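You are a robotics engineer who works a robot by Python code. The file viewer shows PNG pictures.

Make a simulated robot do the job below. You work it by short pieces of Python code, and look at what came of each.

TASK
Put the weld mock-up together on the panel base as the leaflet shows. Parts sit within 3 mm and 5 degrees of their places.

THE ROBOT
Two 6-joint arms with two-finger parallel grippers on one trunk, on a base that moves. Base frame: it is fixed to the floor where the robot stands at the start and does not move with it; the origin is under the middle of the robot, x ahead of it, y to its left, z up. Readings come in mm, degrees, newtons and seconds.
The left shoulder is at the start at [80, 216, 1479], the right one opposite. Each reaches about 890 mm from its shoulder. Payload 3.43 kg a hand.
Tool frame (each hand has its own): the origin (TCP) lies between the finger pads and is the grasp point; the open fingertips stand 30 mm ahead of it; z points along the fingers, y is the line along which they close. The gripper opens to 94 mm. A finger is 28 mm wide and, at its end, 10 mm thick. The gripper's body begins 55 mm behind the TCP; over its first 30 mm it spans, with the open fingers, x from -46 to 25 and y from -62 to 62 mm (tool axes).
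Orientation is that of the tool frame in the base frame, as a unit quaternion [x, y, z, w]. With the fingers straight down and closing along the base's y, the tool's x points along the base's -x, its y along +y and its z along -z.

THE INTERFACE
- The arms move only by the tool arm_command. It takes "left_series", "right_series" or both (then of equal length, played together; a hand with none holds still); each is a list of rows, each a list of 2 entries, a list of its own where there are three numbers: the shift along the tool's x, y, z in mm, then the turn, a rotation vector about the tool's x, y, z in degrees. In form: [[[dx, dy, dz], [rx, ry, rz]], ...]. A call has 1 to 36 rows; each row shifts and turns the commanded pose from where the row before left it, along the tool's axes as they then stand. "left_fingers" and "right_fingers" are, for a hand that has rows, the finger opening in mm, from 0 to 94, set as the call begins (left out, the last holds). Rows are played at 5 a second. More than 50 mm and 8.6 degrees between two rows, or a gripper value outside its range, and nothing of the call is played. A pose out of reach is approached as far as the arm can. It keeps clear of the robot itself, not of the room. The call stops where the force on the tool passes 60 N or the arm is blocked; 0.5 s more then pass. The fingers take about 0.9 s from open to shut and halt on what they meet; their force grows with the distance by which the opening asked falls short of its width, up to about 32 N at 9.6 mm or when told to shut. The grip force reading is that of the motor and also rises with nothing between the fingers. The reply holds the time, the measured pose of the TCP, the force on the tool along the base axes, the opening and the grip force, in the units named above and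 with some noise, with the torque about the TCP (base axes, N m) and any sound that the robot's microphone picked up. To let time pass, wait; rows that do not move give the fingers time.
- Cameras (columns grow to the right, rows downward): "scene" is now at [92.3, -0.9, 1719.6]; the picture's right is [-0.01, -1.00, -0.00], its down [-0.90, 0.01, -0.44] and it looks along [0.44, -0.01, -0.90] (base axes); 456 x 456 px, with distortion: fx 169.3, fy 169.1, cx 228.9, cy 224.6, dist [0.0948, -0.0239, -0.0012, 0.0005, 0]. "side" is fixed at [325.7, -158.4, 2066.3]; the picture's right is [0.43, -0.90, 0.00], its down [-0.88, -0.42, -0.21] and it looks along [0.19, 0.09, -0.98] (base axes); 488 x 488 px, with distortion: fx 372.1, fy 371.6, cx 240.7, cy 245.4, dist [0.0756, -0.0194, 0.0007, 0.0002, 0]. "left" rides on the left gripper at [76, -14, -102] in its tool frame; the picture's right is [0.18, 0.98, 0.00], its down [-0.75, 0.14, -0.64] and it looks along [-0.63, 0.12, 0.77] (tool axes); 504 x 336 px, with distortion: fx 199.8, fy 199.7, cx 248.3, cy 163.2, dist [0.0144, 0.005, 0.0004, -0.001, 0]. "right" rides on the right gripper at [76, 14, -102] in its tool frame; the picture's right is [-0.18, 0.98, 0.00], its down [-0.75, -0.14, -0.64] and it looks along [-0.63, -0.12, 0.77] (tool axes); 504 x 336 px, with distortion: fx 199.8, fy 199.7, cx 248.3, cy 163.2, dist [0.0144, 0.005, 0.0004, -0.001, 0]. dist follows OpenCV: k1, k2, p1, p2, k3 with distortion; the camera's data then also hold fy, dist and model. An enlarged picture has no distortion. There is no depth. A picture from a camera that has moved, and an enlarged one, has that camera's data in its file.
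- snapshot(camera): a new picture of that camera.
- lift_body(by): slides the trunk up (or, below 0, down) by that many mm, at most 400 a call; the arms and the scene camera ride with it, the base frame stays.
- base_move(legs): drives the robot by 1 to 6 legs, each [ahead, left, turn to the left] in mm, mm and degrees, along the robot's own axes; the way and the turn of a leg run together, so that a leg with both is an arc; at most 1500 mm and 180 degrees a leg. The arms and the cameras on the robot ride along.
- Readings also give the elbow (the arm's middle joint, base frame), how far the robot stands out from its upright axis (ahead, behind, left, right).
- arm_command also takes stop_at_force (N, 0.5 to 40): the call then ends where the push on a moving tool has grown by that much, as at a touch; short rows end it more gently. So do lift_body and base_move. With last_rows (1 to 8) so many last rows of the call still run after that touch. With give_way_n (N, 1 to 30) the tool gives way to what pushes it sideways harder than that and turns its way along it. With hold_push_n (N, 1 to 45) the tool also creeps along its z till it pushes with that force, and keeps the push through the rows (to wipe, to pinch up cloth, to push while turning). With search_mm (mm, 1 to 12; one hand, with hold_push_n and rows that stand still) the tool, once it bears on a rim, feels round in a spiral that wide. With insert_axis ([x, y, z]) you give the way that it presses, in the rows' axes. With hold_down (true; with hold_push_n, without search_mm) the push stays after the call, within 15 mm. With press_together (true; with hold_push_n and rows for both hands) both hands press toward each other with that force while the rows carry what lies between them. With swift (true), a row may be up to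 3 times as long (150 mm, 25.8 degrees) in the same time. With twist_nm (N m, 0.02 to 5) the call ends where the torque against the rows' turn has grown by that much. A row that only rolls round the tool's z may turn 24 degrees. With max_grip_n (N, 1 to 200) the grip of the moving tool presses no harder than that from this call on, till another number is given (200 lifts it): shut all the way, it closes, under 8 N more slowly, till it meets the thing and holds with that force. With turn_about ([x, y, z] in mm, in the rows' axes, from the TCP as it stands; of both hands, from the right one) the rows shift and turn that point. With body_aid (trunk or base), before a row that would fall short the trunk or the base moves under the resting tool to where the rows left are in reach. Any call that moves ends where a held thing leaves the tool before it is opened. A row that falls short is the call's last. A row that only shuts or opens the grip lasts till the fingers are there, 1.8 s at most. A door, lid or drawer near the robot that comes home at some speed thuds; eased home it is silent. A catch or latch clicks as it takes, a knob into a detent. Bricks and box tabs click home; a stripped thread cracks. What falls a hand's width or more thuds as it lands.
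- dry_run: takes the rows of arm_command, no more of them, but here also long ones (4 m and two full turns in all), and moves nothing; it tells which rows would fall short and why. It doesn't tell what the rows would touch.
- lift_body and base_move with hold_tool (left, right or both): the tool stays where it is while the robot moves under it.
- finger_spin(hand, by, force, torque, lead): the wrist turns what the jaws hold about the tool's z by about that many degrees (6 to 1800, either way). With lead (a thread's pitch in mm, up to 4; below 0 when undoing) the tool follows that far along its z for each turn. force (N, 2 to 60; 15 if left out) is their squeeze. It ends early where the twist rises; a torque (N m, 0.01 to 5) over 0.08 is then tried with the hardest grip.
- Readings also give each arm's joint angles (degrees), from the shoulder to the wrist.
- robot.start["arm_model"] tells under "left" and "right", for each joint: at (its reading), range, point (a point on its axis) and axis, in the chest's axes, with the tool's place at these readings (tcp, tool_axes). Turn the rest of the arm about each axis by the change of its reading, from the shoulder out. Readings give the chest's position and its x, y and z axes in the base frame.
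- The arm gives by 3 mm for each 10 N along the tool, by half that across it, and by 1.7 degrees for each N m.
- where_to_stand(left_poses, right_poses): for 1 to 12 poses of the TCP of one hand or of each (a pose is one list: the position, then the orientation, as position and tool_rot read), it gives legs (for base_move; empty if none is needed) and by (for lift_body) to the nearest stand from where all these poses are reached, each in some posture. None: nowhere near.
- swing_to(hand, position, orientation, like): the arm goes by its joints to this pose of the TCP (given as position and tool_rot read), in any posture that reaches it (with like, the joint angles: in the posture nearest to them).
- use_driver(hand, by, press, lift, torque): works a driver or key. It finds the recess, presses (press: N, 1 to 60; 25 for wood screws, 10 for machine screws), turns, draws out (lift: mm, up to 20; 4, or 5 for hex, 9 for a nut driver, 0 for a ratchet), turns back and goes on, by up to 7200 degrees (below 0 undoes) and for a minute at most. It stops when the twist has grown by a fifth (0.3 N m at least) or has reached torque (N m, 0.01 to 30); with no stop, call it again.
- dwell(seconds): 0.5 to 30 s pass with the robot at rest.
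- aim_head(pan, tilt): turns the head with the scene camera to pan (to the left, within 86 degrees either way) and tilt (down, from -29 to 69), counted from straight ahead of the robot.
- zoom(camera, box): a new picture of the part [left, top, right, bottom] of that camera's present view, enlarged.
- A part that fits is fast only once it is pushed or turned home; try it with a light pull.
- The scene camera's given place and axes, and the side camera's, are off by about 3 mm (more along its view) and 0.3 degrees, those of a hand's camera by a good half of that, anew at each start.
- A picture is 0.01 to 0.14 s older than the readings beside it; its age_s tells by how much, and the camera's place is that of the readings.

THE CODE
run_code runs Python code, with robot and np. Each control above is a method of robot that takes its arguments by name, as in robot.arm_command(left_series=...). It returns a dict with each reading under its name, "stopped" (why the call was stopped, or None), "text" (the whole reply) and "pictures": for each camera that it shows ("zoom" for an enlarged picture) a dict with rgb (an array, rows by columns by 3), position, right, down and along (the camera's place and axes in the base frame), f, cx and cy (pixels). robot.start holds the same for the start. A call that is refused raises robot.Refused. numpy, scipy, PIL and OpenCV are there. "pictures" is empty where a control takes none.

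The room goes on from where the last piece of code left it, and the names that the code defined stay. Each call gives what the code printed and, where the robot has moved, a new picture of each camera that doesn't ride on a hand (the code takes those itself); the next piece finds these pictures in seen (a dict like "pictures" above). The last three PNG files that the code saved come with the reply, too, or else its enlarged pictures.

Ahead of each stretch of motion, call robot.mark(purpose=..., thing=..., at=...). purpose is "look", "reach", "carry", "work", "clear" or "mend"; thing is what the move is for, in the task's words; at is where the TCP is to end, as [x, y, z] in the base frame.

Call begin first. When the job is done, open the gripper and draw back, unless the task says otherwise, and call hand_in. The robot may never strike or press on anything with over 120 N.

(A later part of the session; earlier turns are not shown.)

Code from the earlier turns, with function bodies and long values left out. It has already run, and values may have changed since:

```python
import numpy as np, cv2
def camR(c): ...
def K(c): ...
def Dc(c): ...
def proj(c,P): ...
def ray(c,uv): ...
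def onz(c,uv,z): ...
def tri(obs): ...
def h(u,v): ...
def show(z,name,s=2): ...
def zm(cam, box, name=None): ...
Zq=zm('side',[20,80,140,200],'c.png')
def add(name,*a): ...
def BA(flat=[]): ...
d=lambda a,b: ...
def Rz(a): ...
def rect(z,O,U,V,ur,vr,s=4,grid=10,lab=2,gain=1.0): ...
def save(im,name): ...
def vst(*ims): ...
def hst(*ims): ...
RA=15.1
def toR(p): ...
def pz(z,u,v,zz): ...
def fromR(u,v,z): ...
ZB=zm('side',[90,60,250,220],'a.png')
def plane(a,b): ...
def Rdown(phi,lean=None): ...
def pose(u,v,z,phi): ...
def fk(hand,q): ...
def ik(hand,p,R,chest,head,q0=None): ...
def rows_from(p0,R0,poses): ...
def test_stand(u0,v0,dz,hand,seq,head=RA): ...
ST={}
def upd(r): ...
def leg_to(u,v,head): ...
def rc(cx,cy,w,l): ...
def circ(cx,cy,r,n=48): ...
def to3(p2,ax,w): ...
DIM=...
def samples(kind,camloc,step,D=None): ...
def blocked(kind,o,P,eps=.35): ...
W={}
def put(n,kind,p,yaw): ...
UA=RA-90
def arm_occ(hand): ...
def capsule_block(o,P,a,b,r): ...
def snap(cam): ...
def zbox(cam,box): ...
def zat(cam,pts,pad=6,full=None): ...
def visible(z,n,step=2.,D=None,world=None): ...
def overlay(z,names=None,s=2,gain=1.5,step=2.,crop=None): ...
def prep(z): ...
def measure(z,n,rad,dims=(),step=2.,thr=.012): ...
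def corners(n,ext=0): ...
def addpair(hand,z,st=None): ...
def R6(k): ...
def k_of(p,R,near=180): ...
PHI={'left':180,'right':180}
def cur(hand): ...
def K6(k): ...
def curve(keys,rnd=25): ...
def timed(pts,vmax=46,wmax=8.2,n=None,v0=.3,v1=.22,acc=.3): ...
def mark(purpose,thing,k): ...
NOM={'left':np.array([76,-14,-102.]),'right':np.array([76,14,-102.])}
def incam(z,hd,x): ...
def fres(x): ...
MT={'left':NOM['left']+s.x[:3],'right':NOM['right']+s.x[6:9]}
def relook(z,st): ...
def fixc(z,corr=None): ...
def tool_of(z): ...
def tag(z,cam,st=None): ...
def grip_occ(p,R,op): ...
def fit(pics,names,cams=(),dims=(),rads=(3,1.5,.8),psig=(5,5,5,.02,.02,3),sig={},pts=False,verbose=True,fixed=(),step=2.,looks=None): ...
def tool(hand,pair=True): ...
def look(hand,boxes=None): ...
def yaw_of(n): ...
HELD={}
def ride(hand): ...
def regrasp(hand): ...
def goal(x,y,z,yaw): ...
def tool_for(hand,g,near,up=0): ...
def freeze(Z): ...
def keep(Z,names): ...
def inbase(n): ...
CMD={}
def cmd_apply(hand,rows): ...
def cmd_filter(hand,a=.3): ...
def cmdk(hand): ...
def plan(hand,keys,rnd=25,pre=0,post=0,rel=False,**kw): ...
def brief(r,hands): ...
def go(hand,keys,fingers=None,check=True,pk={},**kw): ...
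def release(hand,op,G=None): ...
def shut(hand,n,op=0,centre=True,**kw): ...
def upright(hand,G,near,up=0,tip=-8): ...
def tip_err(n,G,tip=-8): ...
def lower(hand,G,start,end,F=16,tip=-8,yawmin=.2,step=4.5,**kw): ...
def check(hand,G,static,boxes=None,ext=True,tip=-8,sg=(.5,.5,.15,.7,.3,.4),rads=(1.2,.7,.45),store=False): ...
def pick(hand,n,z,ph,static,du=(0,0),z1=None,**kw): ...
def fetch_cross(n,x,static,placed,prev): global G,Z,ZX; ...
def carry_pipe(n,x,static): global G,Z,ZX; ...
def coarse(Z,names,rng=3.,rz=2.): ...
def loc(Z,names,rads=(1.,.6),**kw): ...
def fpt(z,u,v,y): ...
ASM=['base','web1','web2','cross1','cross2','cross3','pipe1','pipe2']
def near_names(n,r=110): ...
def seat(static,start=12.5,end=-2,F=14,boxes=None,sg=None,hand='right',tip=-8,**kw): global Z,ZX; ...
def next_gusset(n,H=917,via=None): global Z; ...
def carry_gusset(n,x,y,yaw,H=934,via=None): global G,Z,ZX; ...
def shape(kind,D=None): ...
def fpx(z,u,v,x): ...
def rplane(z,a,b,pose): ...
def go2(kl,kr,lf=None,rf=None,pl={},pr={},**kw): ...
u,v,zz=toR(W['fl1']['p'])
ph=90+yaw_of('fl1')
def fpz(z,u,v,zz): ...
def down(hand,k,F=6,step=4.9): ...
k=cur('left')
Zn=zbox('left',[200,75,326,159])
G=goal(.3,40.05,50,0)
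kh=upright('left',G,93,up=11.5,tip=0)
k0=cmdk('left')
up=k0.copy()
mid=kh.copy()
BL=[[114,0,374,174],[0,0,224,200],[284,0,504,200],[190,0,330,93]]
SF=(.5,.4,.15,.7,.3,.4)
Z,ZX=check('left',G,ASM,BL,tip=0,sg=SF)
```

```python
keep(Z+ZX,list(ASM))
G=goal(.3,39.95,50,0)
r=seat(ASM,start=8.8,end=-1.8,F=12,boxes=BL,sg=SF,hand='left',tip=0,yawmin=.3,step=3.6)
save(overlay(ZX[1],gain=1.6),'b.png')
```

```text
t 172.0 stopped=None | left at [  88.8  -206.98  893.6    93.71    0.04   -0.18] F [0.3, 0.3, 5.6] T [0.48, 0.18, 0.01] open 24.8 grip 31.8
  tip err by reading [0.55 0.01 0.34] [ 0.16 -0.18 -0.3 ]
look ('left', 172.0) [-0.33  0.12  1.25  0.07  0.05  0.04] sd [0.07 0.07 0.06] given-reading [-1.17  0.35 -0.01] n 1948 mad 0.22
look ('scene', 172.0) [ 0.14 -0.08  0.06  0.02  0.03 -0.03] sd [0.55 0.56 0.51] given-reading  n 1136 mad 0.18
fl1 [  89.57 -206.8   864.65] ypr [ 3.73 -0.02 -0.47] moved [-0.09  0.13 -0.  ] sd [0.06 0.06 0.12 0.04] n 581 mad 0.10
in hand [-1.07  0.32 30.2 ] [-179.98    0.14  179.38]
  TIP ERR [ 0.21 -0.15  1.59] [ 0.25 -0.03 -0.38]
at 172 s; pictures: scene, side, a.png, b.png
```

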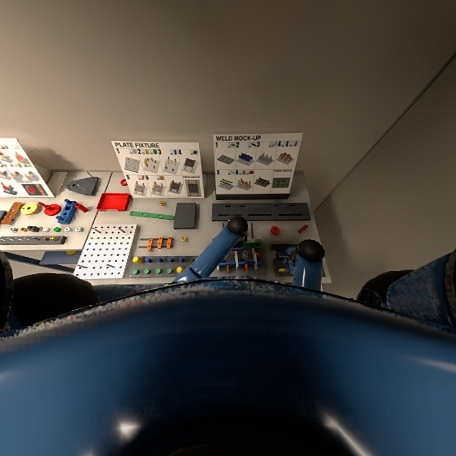

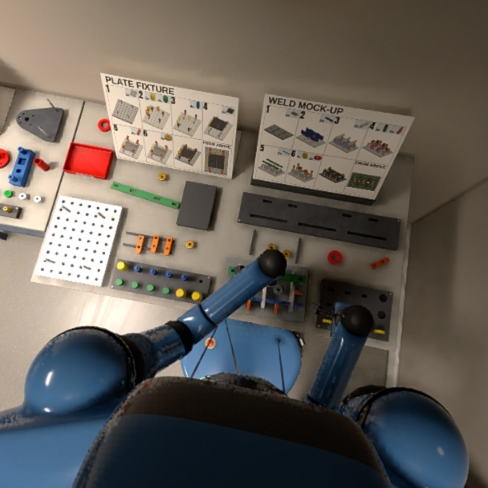

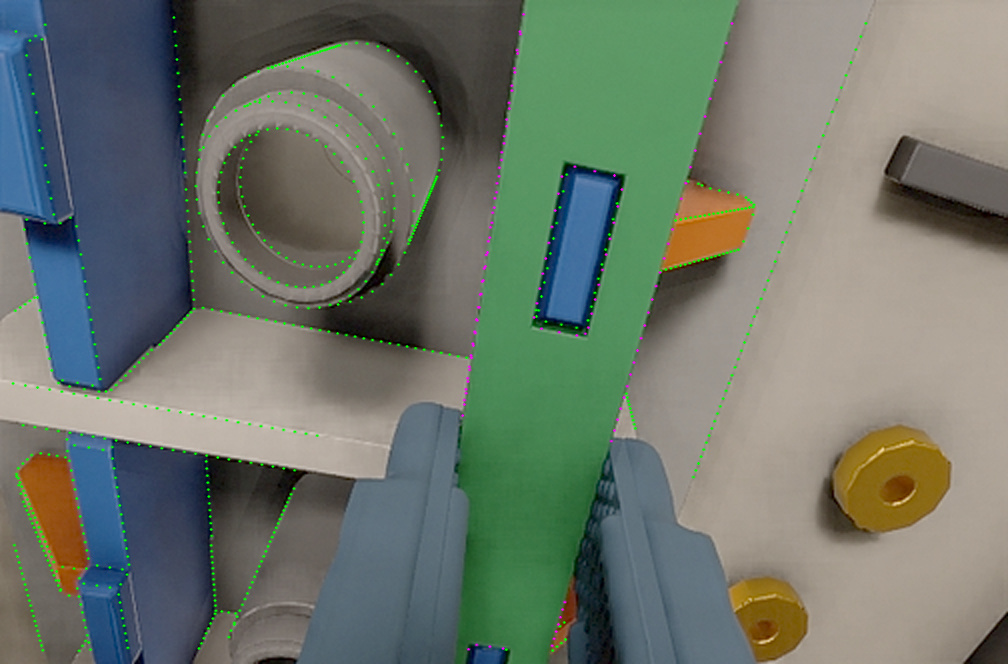

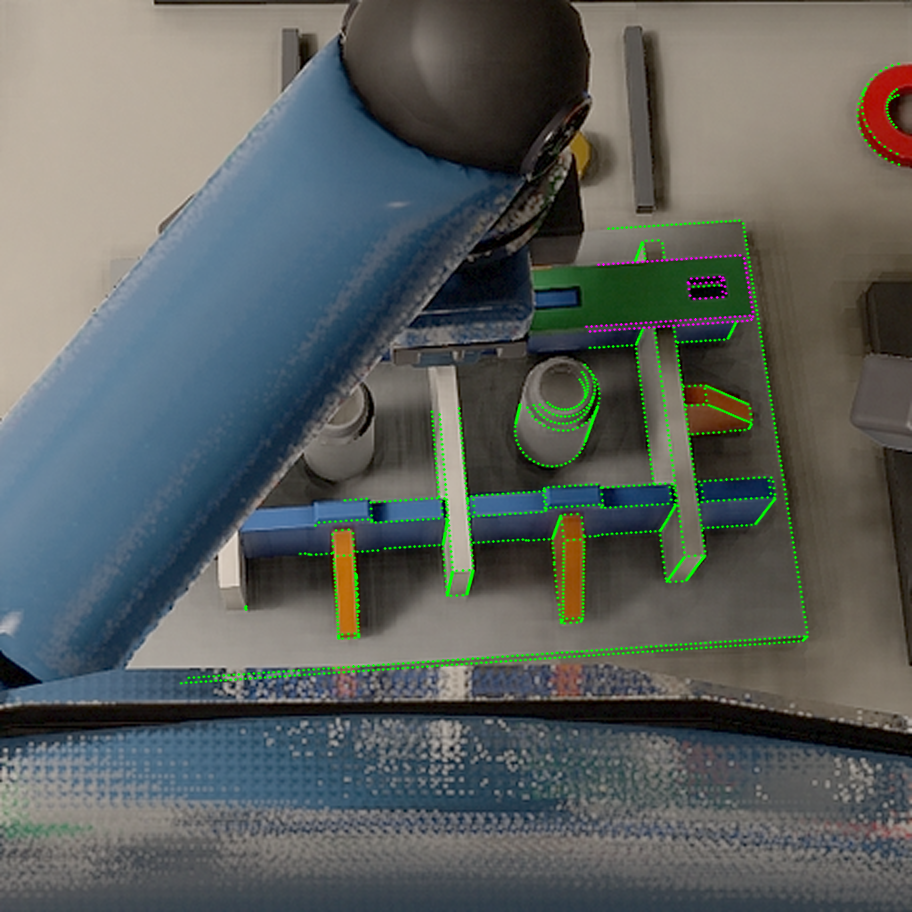

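```python
mark('clear','green flange strip',cur('left')); ASM.append(release('left',38,G))
Z=look('left',BL); ZX=[zat('side',corners('base')),zat('scene',corners('base'))]; loc(Z+ZX,ASM[:-1]); fit(Z+ZX,['fl1'],rads=(1,.6),psig=(.4,.4,1,.5,.4,.2)); print(inbase('fl1'))
u,v,zz=toR(W['fl2']['p']); ph=90+yaw_of('fl2'); k0=cmdk('left')
mark('reach','green flange strip',(u,v,831.5))
go('left',[(k0[0],k0[1],922,k0[3]),(-120,-110,915,k0[3]-4),(u,v,885,ph),(u,v,852,ph)],pk=dict(rnd=[10,60,18]))
Z=look('left'); loc(Z,['fl2']); print(cur('left')); keep(Z,['fl2'])
ZX=[zat('side',corners('base')),zat('scene',corners('base'))]; keep(ZX,list(ASM))
save(overlay(Z[0],['fl2']),'a.png'); save(overlay(ZX[0],gain=1.6),'b.png')
```

```text
t 173.7 stopped=None | left at [  88.83 -206.88  893.3    93.72    0.05   -0.08] F [-1.4, -1.1, -0.5] T [0.02, -0.02, -0.03] open 38.1 grip 0.0
look ('left', 173.7) [-0.17  0.11  1.18  0.08  0.08  0.02] sd [0.07 0.06 0.06] given-reading [-1.13  0.4   0.06] n 1915 mad 0.22
look ('scene', 173.7) [ 0.18 -0.06  0.02  0.02  0.03 -0.04] sd [0.55 0.56 0.48] given-reading  n 1151 mad 0.18
fl1 [  89.46 -206.76  864.49] ypr [ 3.67 -0.22 -0.09] moved [ 0.11 -0.1   1.43] sd [0.08 0.06 0.22 0.04] n 461 mad 0.11
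(array([ 0.4 , 39.85, 51.43]), array([ 0.19, -0.23, -0.  ]))
t 177.1 stopped=None | left at [-378.92    3.12  851.5    82.63   -0.1     0.12] F [-0.1, -0.5, 0.3] T [0.0, -0.03, 0.0] open 38.1 grip 0.1
  dev [ 0.27  0.41 -0.5 ] [-0.13 -0.08 -0.07]
look ('left', 177.1) [-0.91  0.28  0.83 -0.01  0.    0.06] sd [0.15 0.16 0.3 ] given-reading [-0.9   0.07  0.4 ] n 323 mad 0.08
[-379.42    2.31  852.33   82.69   -0.1     0.13]
at 177 s; pictures: scene, side, a.png, b.png
```

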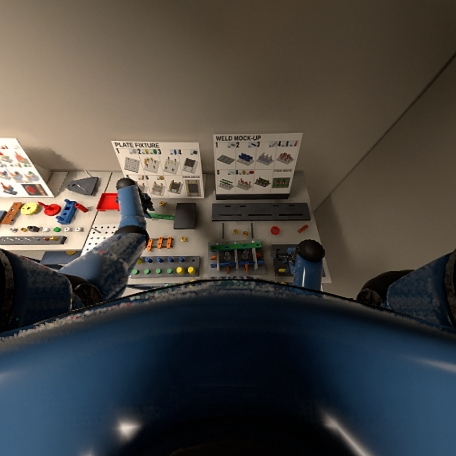

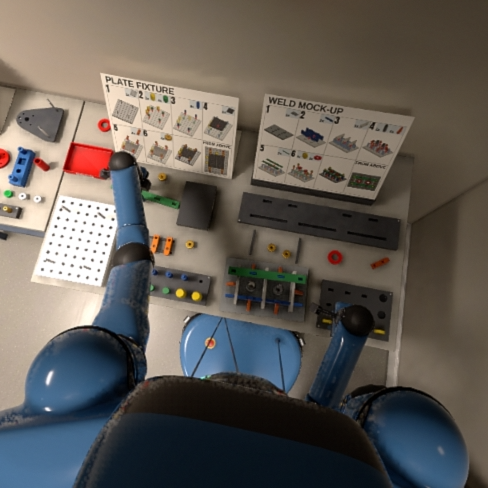

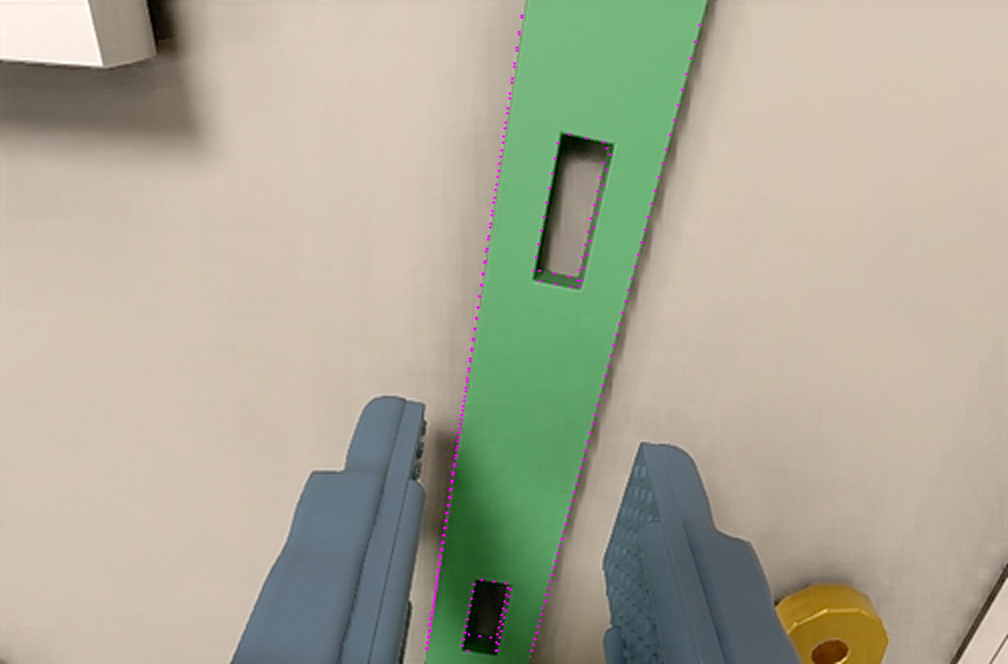

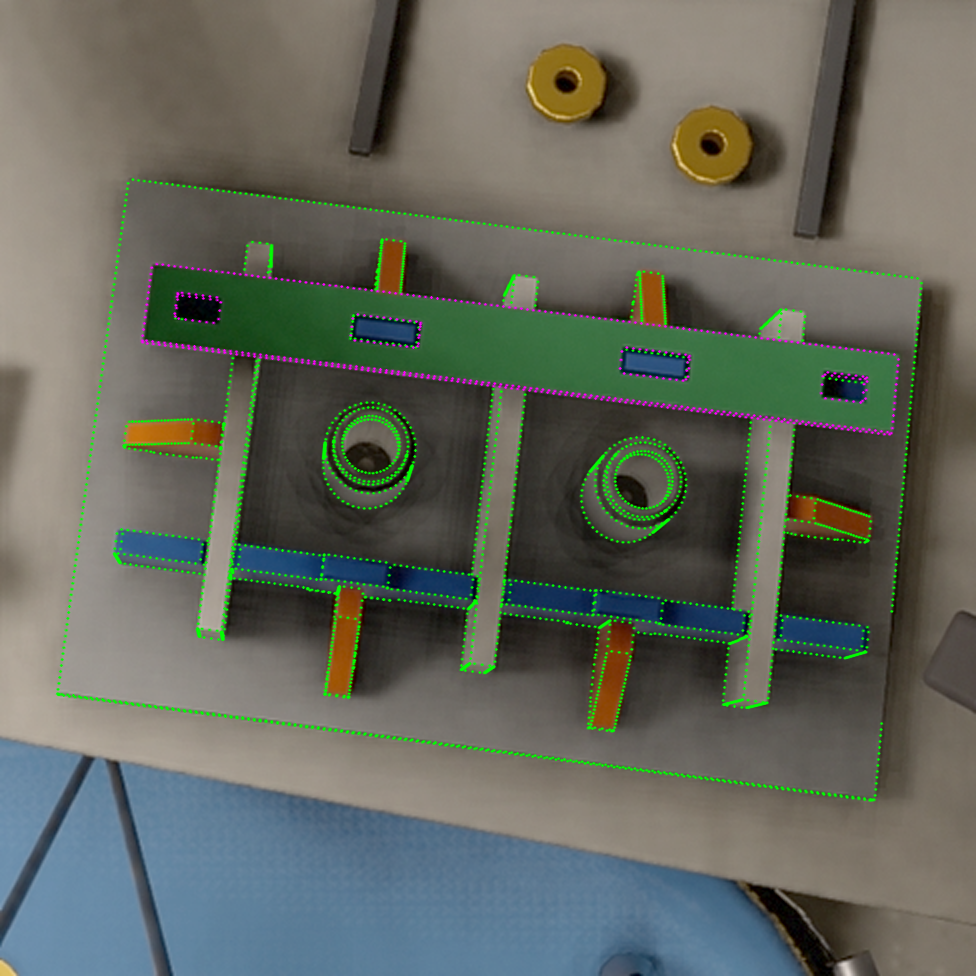

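```python
DIM['flT']=7.8
W['fl1']['p']=W['fl1']['p']-[0,0,1.5]; W['fl2']['p']=W['fl2']['p']-[0,0,1.5]
u,v,zz=toR(W['fl2']['p']); k=cur('left')
r=down('left',(u,v,831.6,k[3],k[4],k[5]))
Z=look('left'); loc(Z,['fl2']); print(cur('left')); keep(Z,['fl2'])
shut('left','fl2')
G=goal(.35,-40.05,50,0); kh=upright('left',G,93,up=12.5,tip=0); k0=cmdk('left'); print(kh)
mark('carry','green flange strip',upright('left',G,93,tip=0))
up=k0.copy(); up[2]=905; mid=kh.copy(); mid[2]=930; m1=(k0+kh)/2; m1[2]=930; m1[:2]=k0[:2]*.7+kh[:2]*.3
go('left',[up,m1,mid,kh],pk=dict(rnd=[30,50,10],v0=.12,acc=.22))
Z,ZX=check('left',G,ASM,BL,tip=0,sg=SF)
save(overlay(Z[0],gain=1.6),'a.png')
```

```text
t 178.5 stopped=None | left at [-379.89    4.52  830.5    82.75   -0.07    0.31] F [0.6, -0.2, -1.0] T [0.02, 0.05, -0.01] open 38.1 grip 0.0
look ('left', 178.5) [-1.26 -0.72  1.45 -0.    0.01  0.02] sd [0.13 0.17 0.3 ] given-reading [-2.69 -1.68  0.32] n 331 mad 0.09
[-379.52    3.12  831.95   82.77   -0.07    0.32]
t 179.2 stopped=None | left at [-379.86    4.61  831.     82.75   -0.08    0.33] F [0.1, -0.5, 0.6] T [0.01, 0.0, 0.0] open 25.2 grip 32.3
  before grip [-0.34 -0.18 32.66] [-179.93   -0.07 -179.68]
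[  93.92 -286.54  908.34   93.48    0.      0.  ]
t 183.2 stopped=None | left at [  94.64 -287.07  906.9    93.14   -0.25   -0.07] F [0.3, -0.5, -0.1] T [0.01, -0.03, -0.03] open 25.2 grip 32.0
  dev [ 0.71 -0.53 -1.44] [ 0.09 -0.24 -0.34]
look ('left', 183.2) [ 0.31 -0.2   0.75  0.03  0.1   0.09] sd [0.08 0.09 0.06] given-reading [ 0.15 -2.17 -0.25] n 1581 mad 0.18
look ('scene', 183.2) [-0.14  0.12  0.33  0.01  0.01 -0.03] sd [0.59 0.58 0.61] given-reading  n 430 mad 0.16
fl2 [  95.1  -286.5   874.87] ypr [ 3.06 -0.23  0.45] moved [-0.25  0.3  -0.12] sd [0.06 0.06 0.13 0.04] n 610 mad 0.09
in hand [-0.1   0.31 32.77] [-179.83    0.03 -179.54]
  TIP ERR [ 0.84 -0.05 11.69] [-0.42 -0.24  0.54]
at 183 s; pictures: scene, side, a.png
```

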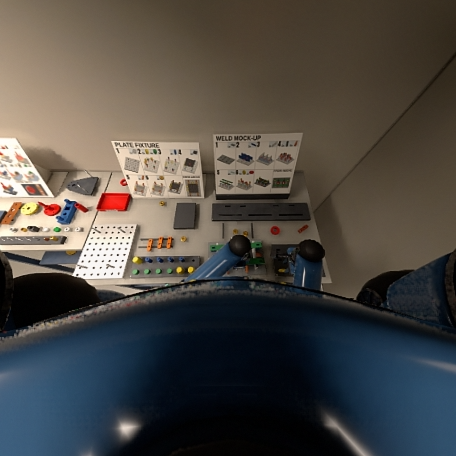

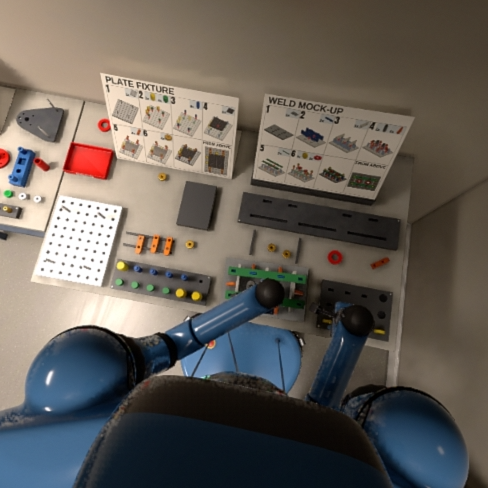

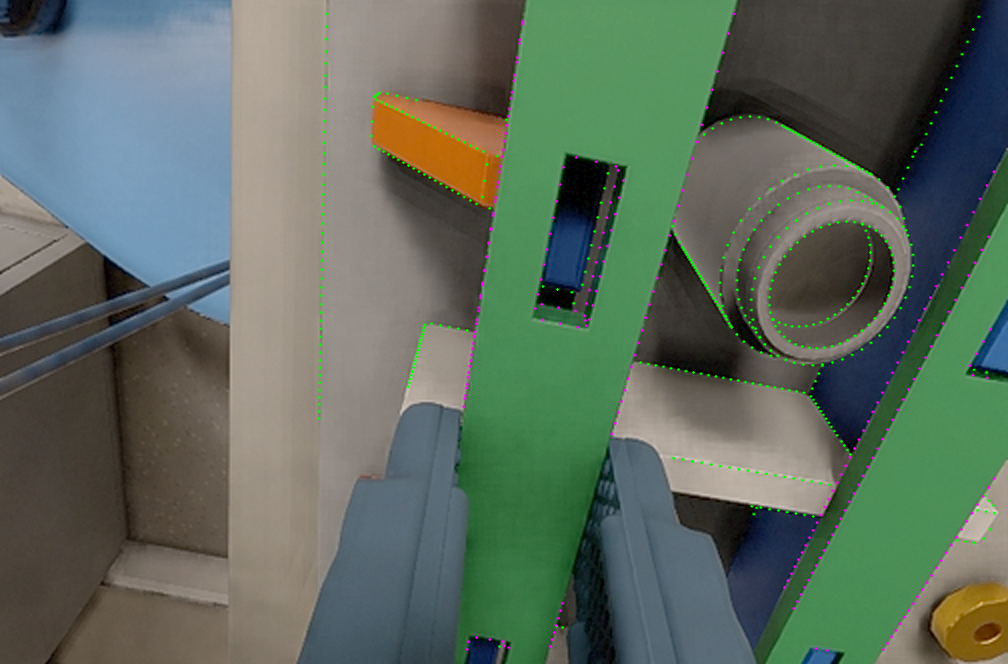

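```python
keep(Z+ZX,list(ASM))
r=seat(ASM,start=9.6,end=-1.8,F=12,boxes=BL,sg=SF,hand='left',tip=0,yawmin=.3,step=3.8)
save(overlay(ZX[0],gain=1.6),'b.png')
```

```text
t 184.4 stopped=None | left at [  92.59 -286.61  894.6    93.64   -0.05   -0.07] F [0.7, -0.1, 2.7] T [-0.16, -0.03, -0.06] open 25.2 grip 31.9
  tip err by reading [-1.55  0.36 -1.36] [-0.01 -0.1   0.62]
look ('left', 184.4) [ 0.36 -0.6   1.46 -0.03  0.13  0.05] sd [0.07 0.08 0.05] given-reading [-0.48 -1.02  0.59] n 1543 mad 0.16
look ('scene', 184.4) [-0.22 -0.06  0.7   0.01  0.02 -0.03] sd [0.59 0.58 0.58] given-reading  n 479 mad 0.18
fl2 [  93.4  -286.3   863.23] ypr [ 3.56 -0.1   0.15] moved [ 0.04 -0.17 -0.06] sd [0.08 0.06 0.12 0.04] n 541 mad 0.11
in hand [-0.12  0.15 32.83] [-179.87    0.06 -179.78]
  TIP ERR [-0.84  0.27  0.05] [ 0.08 -0.11  0.24]
at 184 s; pictures: scene, side, a.png, b.png
```

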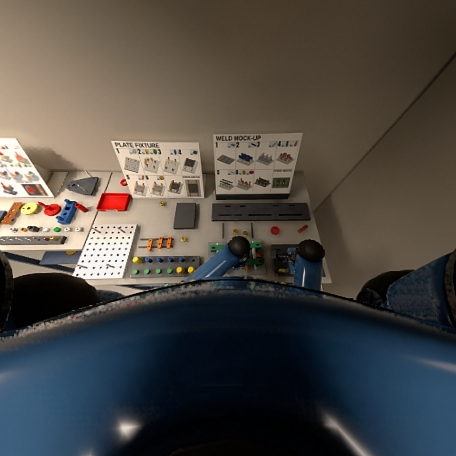

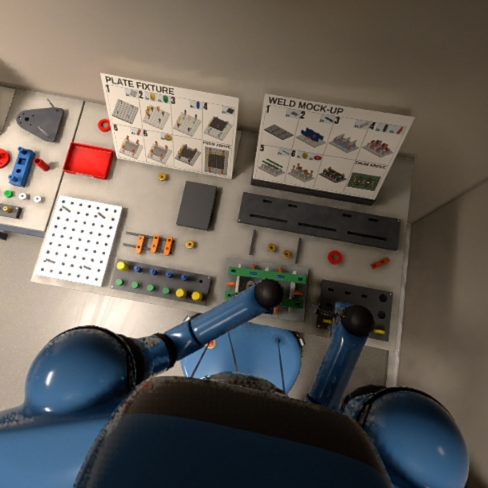

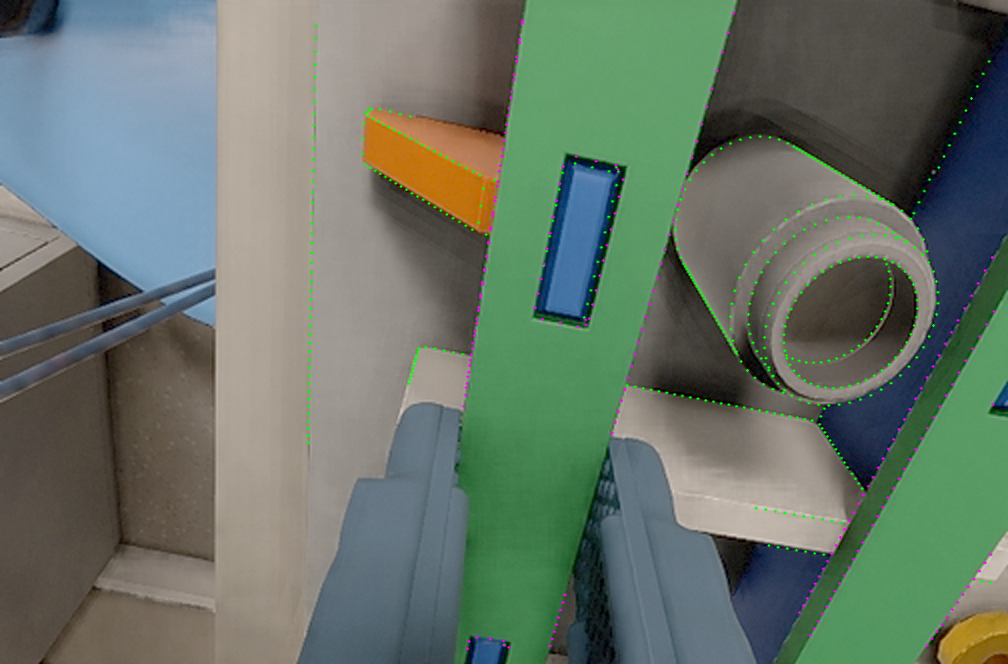

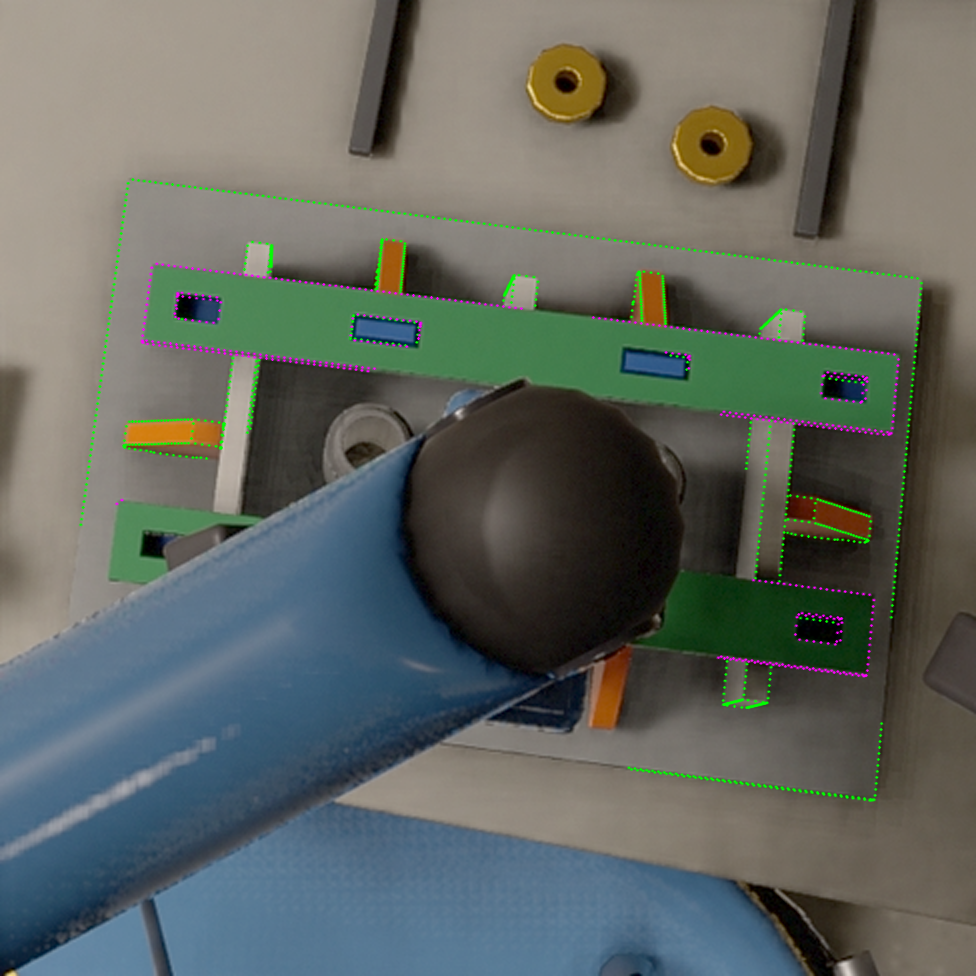

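```python
k0=cmdk('left'); mark('clear','green flange strip',(k0[0],k0[1],945))
ASM.append(release('left',38,G))
go('left',[(k0[0],k0[1],945,k0[3])])
ZX=[zat('side',corners('base')),zat('scene',corners('base'))]; Z=look('left',BL); keep(Z+ZX,list(ASM)); loc(Z+ZX,ASM[:-1]); fit(Z+ZX,['fl2'],rads=(1,.6),psig=(.4,.4,1,.5,.4,.2)); print(inbase('fl2'))
W['ring2']['p'][2]=800; RR=[Zq,ZB,zbox('side',[70,90,150,170]),zbox('scene',[90,150,166,226])]
put('leaf',('box',400,300,270),fromR(-309.6,270,1070),UA)
for z in RR: z['world']=dict(W)
fit(RR,['ring2'],rads=(4,2,1),psig=(4,4,.5,.02,.02,.02))
print('wall',toR(pz(Zq,525,172,800)),toR(pz(Zq,0,82,800)),toR(pz(ZB,0,245,800)))
def test_from(u0,v0,th,dz,hand,seq):
    """dry run as if the robot stood at u0,v0,heading th, trunk dz from now"""
    x,y,hd=ST['robot x, y, heading']; H=Rz(hd-RA-th); o=fromR(u0,v0,dz)
    ps=[(np.array([x,y,0])+H@(fromR(*k[:3])-o),H@R6(K6(k))) for k in seq]
    return robot.dry_run(**{hand+'_series':rows_from(*CMD[hand],ps)})['text']
print(test_from(-320,-560,-32,0,'left',[(-450,-80,955,85),(-592,60,985,90),(-592,228,1030,90)]))
print(test_from(-320,-560,-32,-175,'left',[(-450,-80,780,85),(-592,60,810,90),(-592,228,855,90),(-582,236,831,90)]))
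for zz,dz in((1030,0),(855,-175),(831,-175)): print(ik('left',fromR(-585,234,zz),Rdown(90),fromR(-320,-560,1429+dz),RA-32))
save(overlay(RR[2],['ring2']),'a.png')
```

```text
t 185.2 stopped=None | left at [  93.38 -285.59  894.3    93.76   -0.05   -0.1 ] F [0.0, 0.0, 0.0] T [0.03, -0.03, -0.01] open 37.9 grip 0.0
t 186.4 stopped=None | left at [  91.84 -287.45  945.     93.73   -0.11   -0.07] F [0.4, -0.6, 0.3] T [0.0, 0.0, 0.0] open 37.9 grip 0.2
  dev [-1.42 -0.74  0.  ] [ 0.07 -0.1  -0.06]
look ('left', 186.4) [ 0.91 -0.01  0.61  0.03  0.01 -0.05] sd [0.09 0.1  0.07] given-reading [-0.04  0.44 -0.74] n 2597 mad 0.29
look ('scene', 186.4) [-0.15 -0.06  0.03 -0.    0.02  0.01] sd [0.61 0.58 0.7 ] given-reading  n 413 mad 0.16
fl2 [  93.6  -286.25  863.15] ypr [ 3.6   0.08 -0.12] moved [-0.66  0.27 -0.04] sd [0.09 0.09 0.32 0.03] n 588 mad 0.12
(array([ -0.29, -39.74,  49.96]), array([ 0.12,  0.06, -0.03]))
nothing seen
wall [-684.04  319.3   800.  ] [-934.92  318.95  800.  ] [-671.61  327.7   800.  ]
every row is in reach
every row is in reach
(array([  43.47,   50.96,    0.  ,   46.62,   -0.01,  -97.59, -101.47]), np.float64(1.599117955145228e-10))
(array([  43.47,   50.96,    0.  ,   46.62,   -0.01,  -97.59, -101.47]), np.float64(1.599117955145228e-10))
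(array([  43.47,   51.11,    0.  ,   42.01,   -0.01,  -93.13, -101.47]), np.float64(1.3886128892556575e-09))
at 186 s; pictures: scene, side, a.png
```

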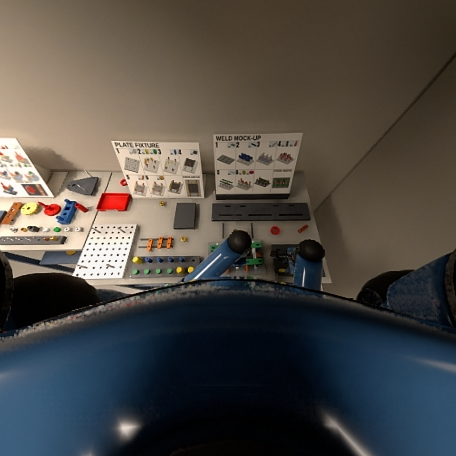

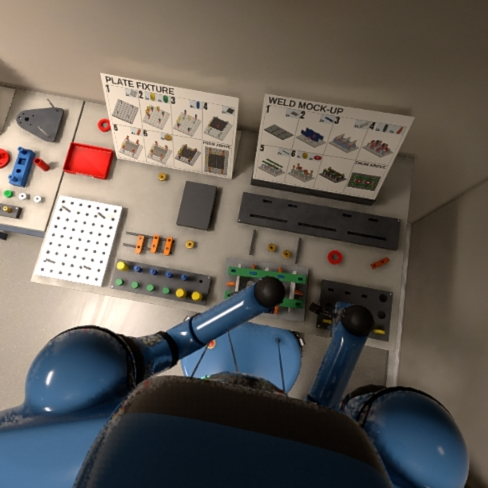

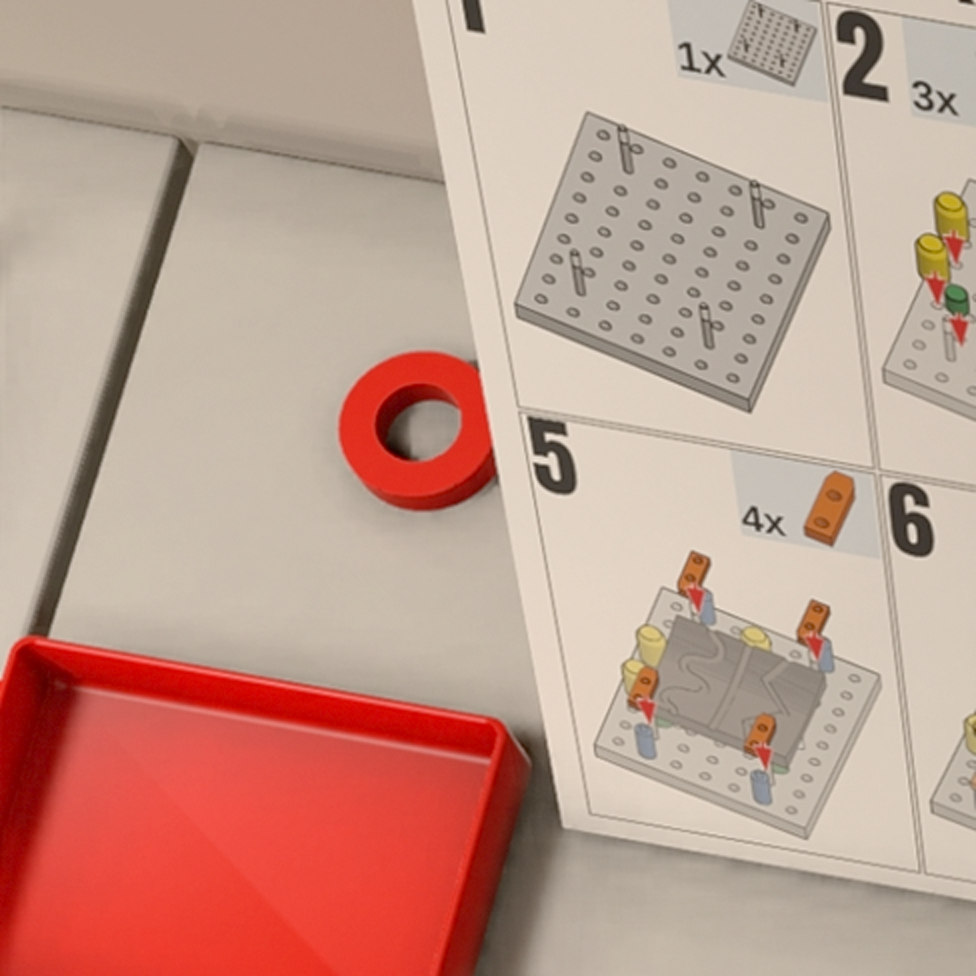

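```python
del W['leaf']
for z in RR: z['world']=dict(W)
fit(RR[:3],['ring2'],rads=(4,2,1),psig=(4,4,.5,.02,.02,.02))
def drive(u,v,th):
    old=np.array(ST['robot x, y, heading']); leg=leg_to(u,v,RA+th); print(leg)
    r=upd(robot.base_move(legs=[leg])); new=np.array(ST['robot x, y, heading'])
    for hd in('left','right'): PHI[hd]+=new[2]-old[2]; CMD[hd]=tool(hd)
    brief(r,['left','right']); print('robot',toR(np.array([*new[:2],0])),new[2]-RA,ST['chest position'])
    for hd in HELD: ride(hd)
    return r
u,v,zz=toR(W['ring2']['p']); mark('reach','red ring',(u,v,831.5))
r=drive(-320,-560,-32)
RS=zat('scene',corners('ring2'),pad=20); save(overlay(RS,['ring2']),'a.png')
```

```text
ring2 [-585.56  235.99  799.96] ypr [74.9 -0.  -0. ] moved [-2.8  -0.77 -0.04] sd [0.19 0.31 0.49 0.01] n 342 mad 0.23
[-101.08207083018608, 370.711870918362, -32.099999999999994]
t 189.5 stopped=None | left at [-142.65 -344.64  945.     61.22    0.02   -0.05] F [-0.4, -0.6, -0.1] T [0.0, 0.02, 0.01] open 37.9 grip 0.1 | right at [  25.56 -482.42  929.7    57.54    0.24    0.22] F [-0.2, -0.1, -0.7] T [0.02, -0.02, 0.0] open 27.8 grip 0.1
robot [-323.71 -561.56    0.  ] -32.3 [59.3, 140.2, 1428.4]
at 190 s; pictures: scene, side, a.png
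```

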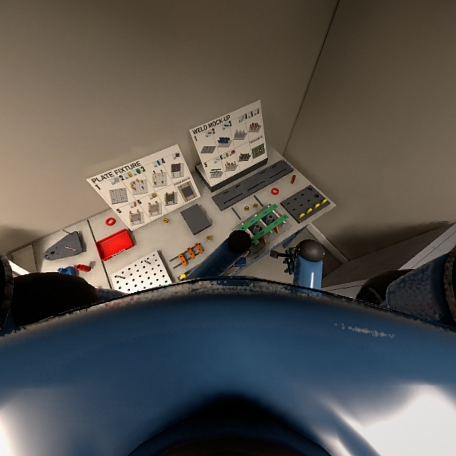

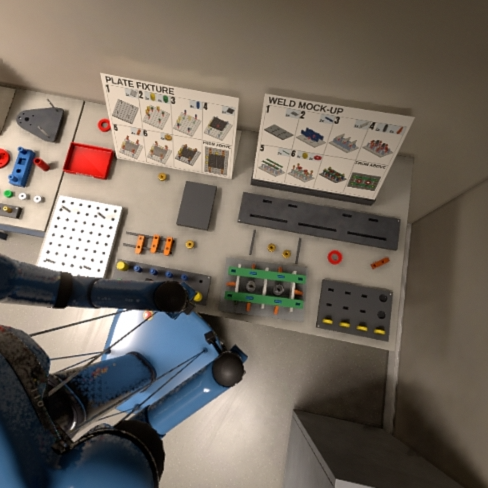

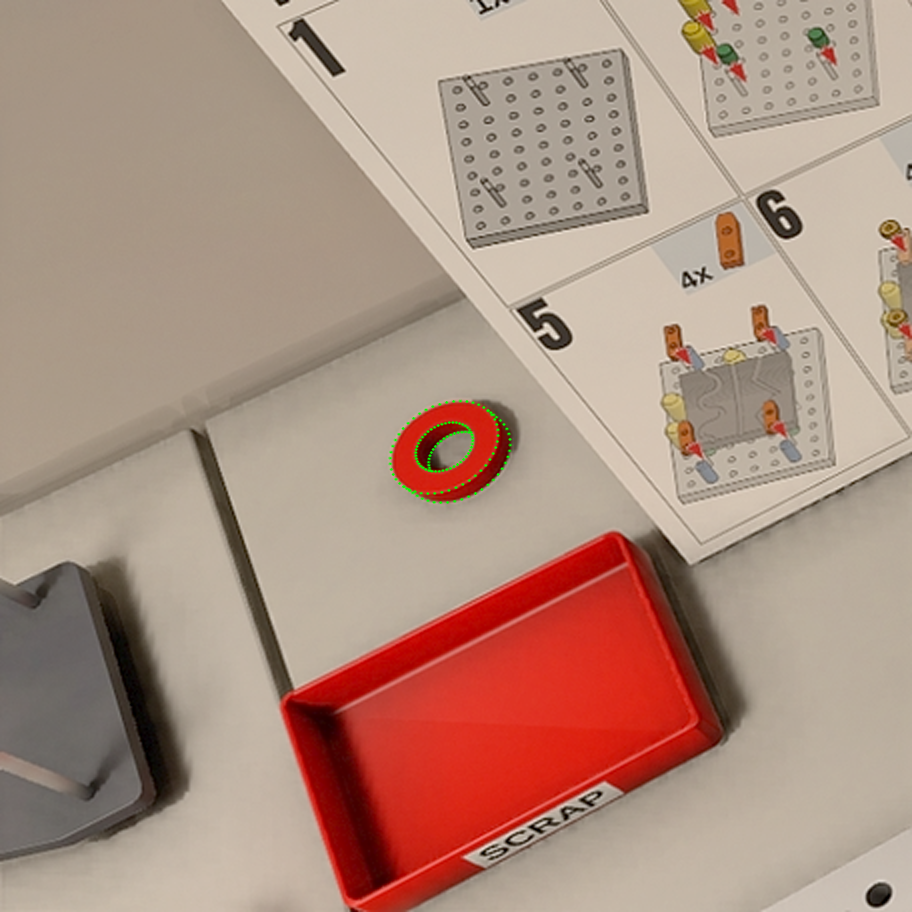

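```python
go('left',[(-440,-90,952,80),(-596,60,985,90),(-591,231,1035,90)],fingers=62,pk=dict(rnd=[120,70]))
Z=look('left',[[60,0,504,296]]); save(overlay(Z[0],['ring2']),'a.png')
SX=zbox('side',[40,60,200,220]); show(SX,'b.png')
c=fixc(Z[0]); im=Z[0]['rgb']
print(proj(c,np.array([fromR(-509.6,119,801),fromR(-507.7,266,1072)]))*2)
```

```text
t 193.9 stopped=None | left at [-593.83  233.46 1035.8    89.84   -0.07   -0.01] F [0.0, -0.5, 0.1] T [0.03, 0.02, 0.04] open 61.7 grip 0.0
  dev [-2.83  2.46  0.8 ] [ 0.01 -0.07 -0.16]
[[262.58 221.28]
 [479.11 619.66]]
at 194 s; pictures: scene, side, a.png, b.png
```

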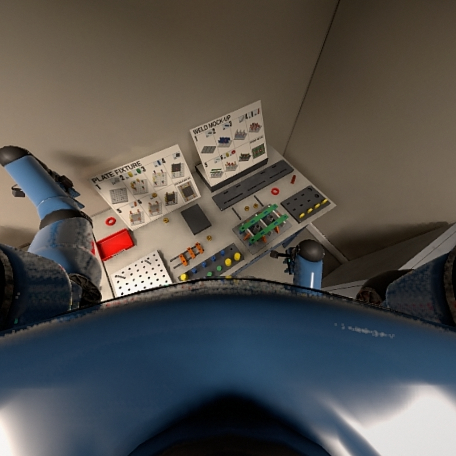

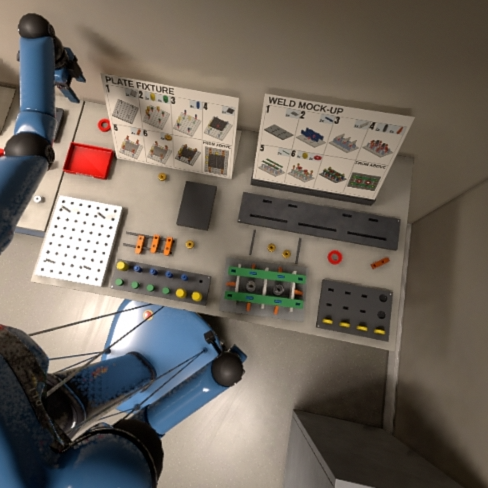

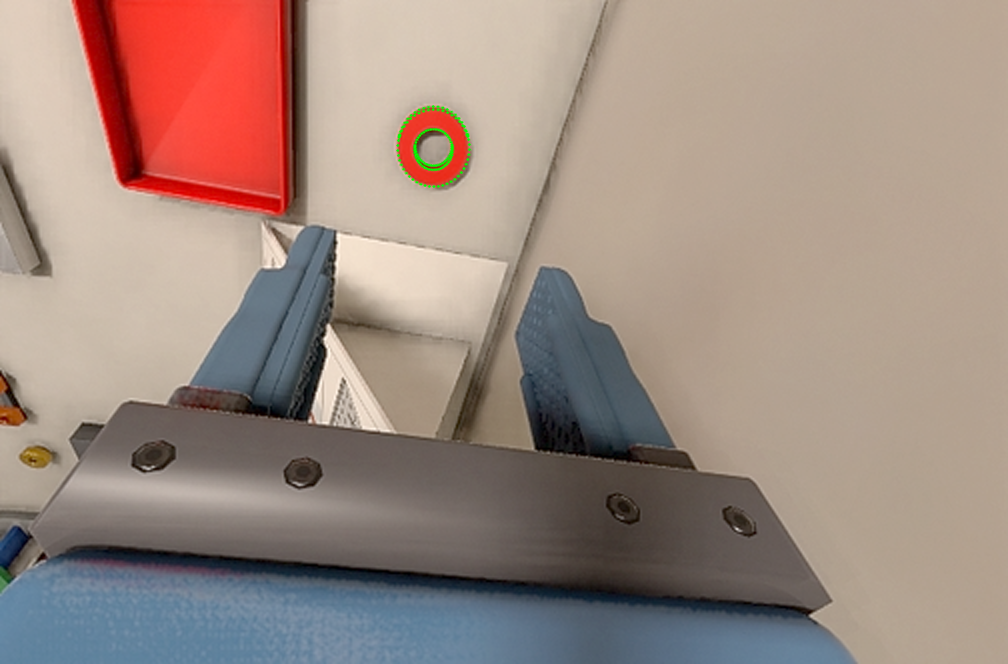

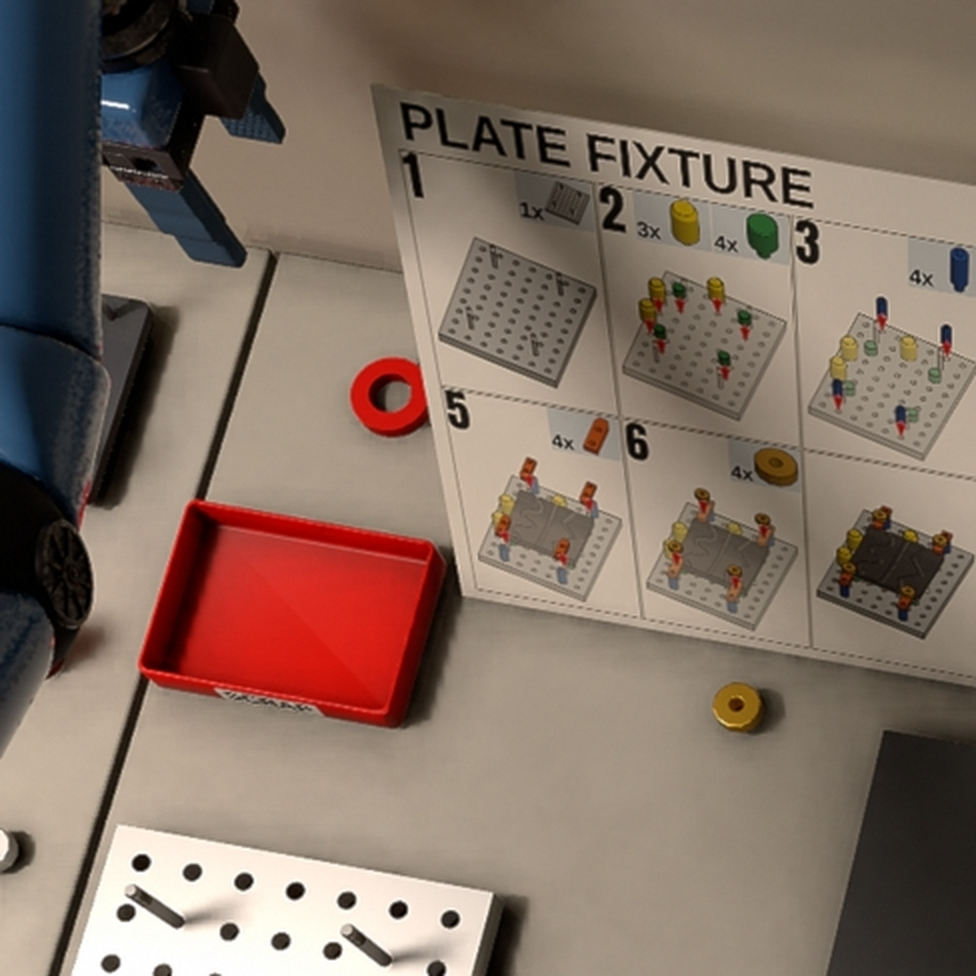

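```python
def trunk(by,**kw):
    r=upd(robot.lift_body(by=by,**kw))
    for hd in('left','right'): p,R=CMD[hd]; CMD[hd]=(p+[0,0,by],R)
    brief(r,['left','right']); print(ST['chest position'])
    for hd in('left','right'): cmd_filter(hd)
    for hd in HELD: ride(hd)
    return r
r=trunk(-178)
Z=look('left'); fit(Z,['ring2'],rads=(3,1.5,.8,.5),psig=(3,3,1,.02,.02,.02)); print(cur('left'))
save(overlay(Z[0],['ring2']),'a.png')
```

```text
t 196.7 stopped=None | left at [-593.03  233.35  858.2    89.94    0.05   -0.16] F [0.1, -0.6, 0.8] T [-0.01, 0.01, 0.02] open 61.7 grip 0.0 | right at [  24.93 -482.45  752.3    57.51    0.12    0.12] F [0.0, 0.0, 1.1] T [-0.06, 0.01, -0.02] open 27.8 grip 0.1
[58.3, 142.8, 1252.5]
  dev [-1.18  1.61  0.96] [ 0.16  0.07 -0.01]
  dev [-0.63 -0.04  0.6 ] [ 0.02 -0.16 -0.03]
ring2 [-584.86  235.75  799.95] ypr [74.9 -0.  -0. ] moved [ 0.71 -0.24 -0.01] sd [0.08 0.13 0.28 0.01] n 385 mad 0.14
[-593.03  233.35  858.2    89.94    0.05   -0.16]
at 197 s; pictures: scene, side, a.png
```

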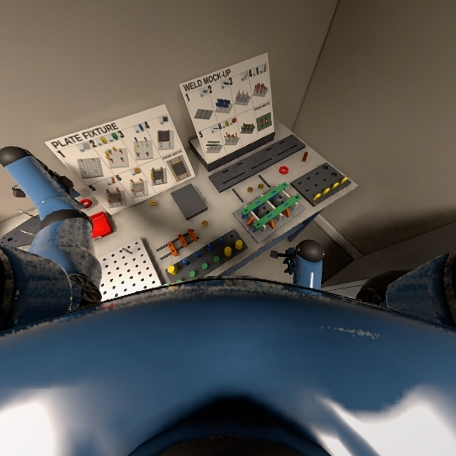

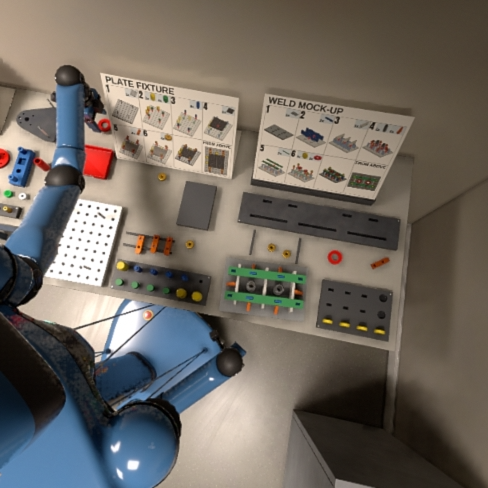

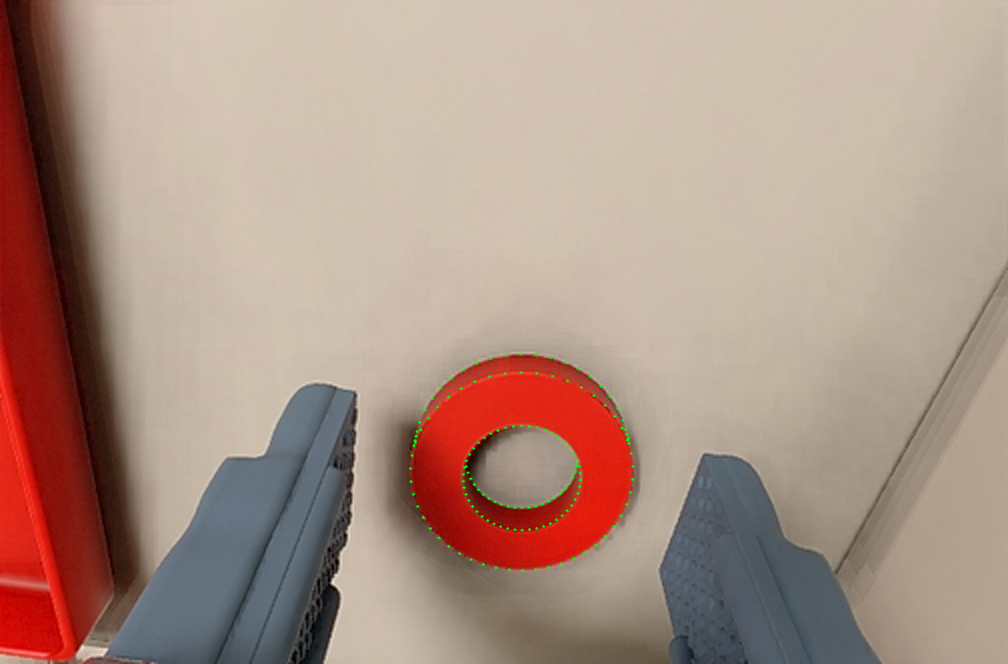

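```python
u,v,zz=toR(W['ring2']['p'])
go('left',[(u,v,845,90),(u,v,831.8,90)],pk=dict(vmax=12,rnd=5,rel=True),stop_at_force=6)
W['ring2']=dict(W['ring2'],R=Rz(RA+90))
Z=look('left'); fit(Z,['ring2'],rads=(2,1,.5),psig=(2,2,.7,.02,.02,.02)); print(cur('left'))
shut('left','ring2')
Z=look('left'); fit(Z,['ring2'],rads=(1.5,.8,.5),psig=(1,.7,.3,.5,.5,.02)); regrasp('left')
save(overlay(Z[0],['ring2']),'a.png')
```

```text
t 198.3 stopped=None | left at [-583.92  234.51  831.5    89.98   -0.03   -0.09] F [-0.2, 0.1, 0.7] T [-0.03, 0.04, -0.02] open 61.9 grip 0.2
  dev [ 0.09 -0.07  0.37] [ 0.2   0.02 -0.02]
ring2 [-584.38  236.26  800.48] ypr [180.   0.  -0.] moved [0.48 0.5  0.53] sd [0.07 0.11 0.21 0.01] n 390 mad 0.14
[-583.92  234.51  831.5    89.98   -0.03   -0.09]
t 199.8 stopped=None | left at [-584.12  235.29  830.8    89.95   -0.01    0.11] F [-0.4, -0.9, 3.4] T [0.02, -0.04, 0.03] open 46.5 grip 31.6
  before grip [ 0.48  1.7  31.03] [  -0.02    0.02 -179.91]
ring2 [-584.78  235.69  799.66] ypr [179.95   0.32   0.19] moved [-0.18  0.46 -0.11] sd [0.08 0.12 0.2  0.01] n 366 mad 0.11
in hand [ 0.66  0.46 31.14] [  -0.     -0.31 -179.92]
at 200 s; pictures: scene, side, a.png
```

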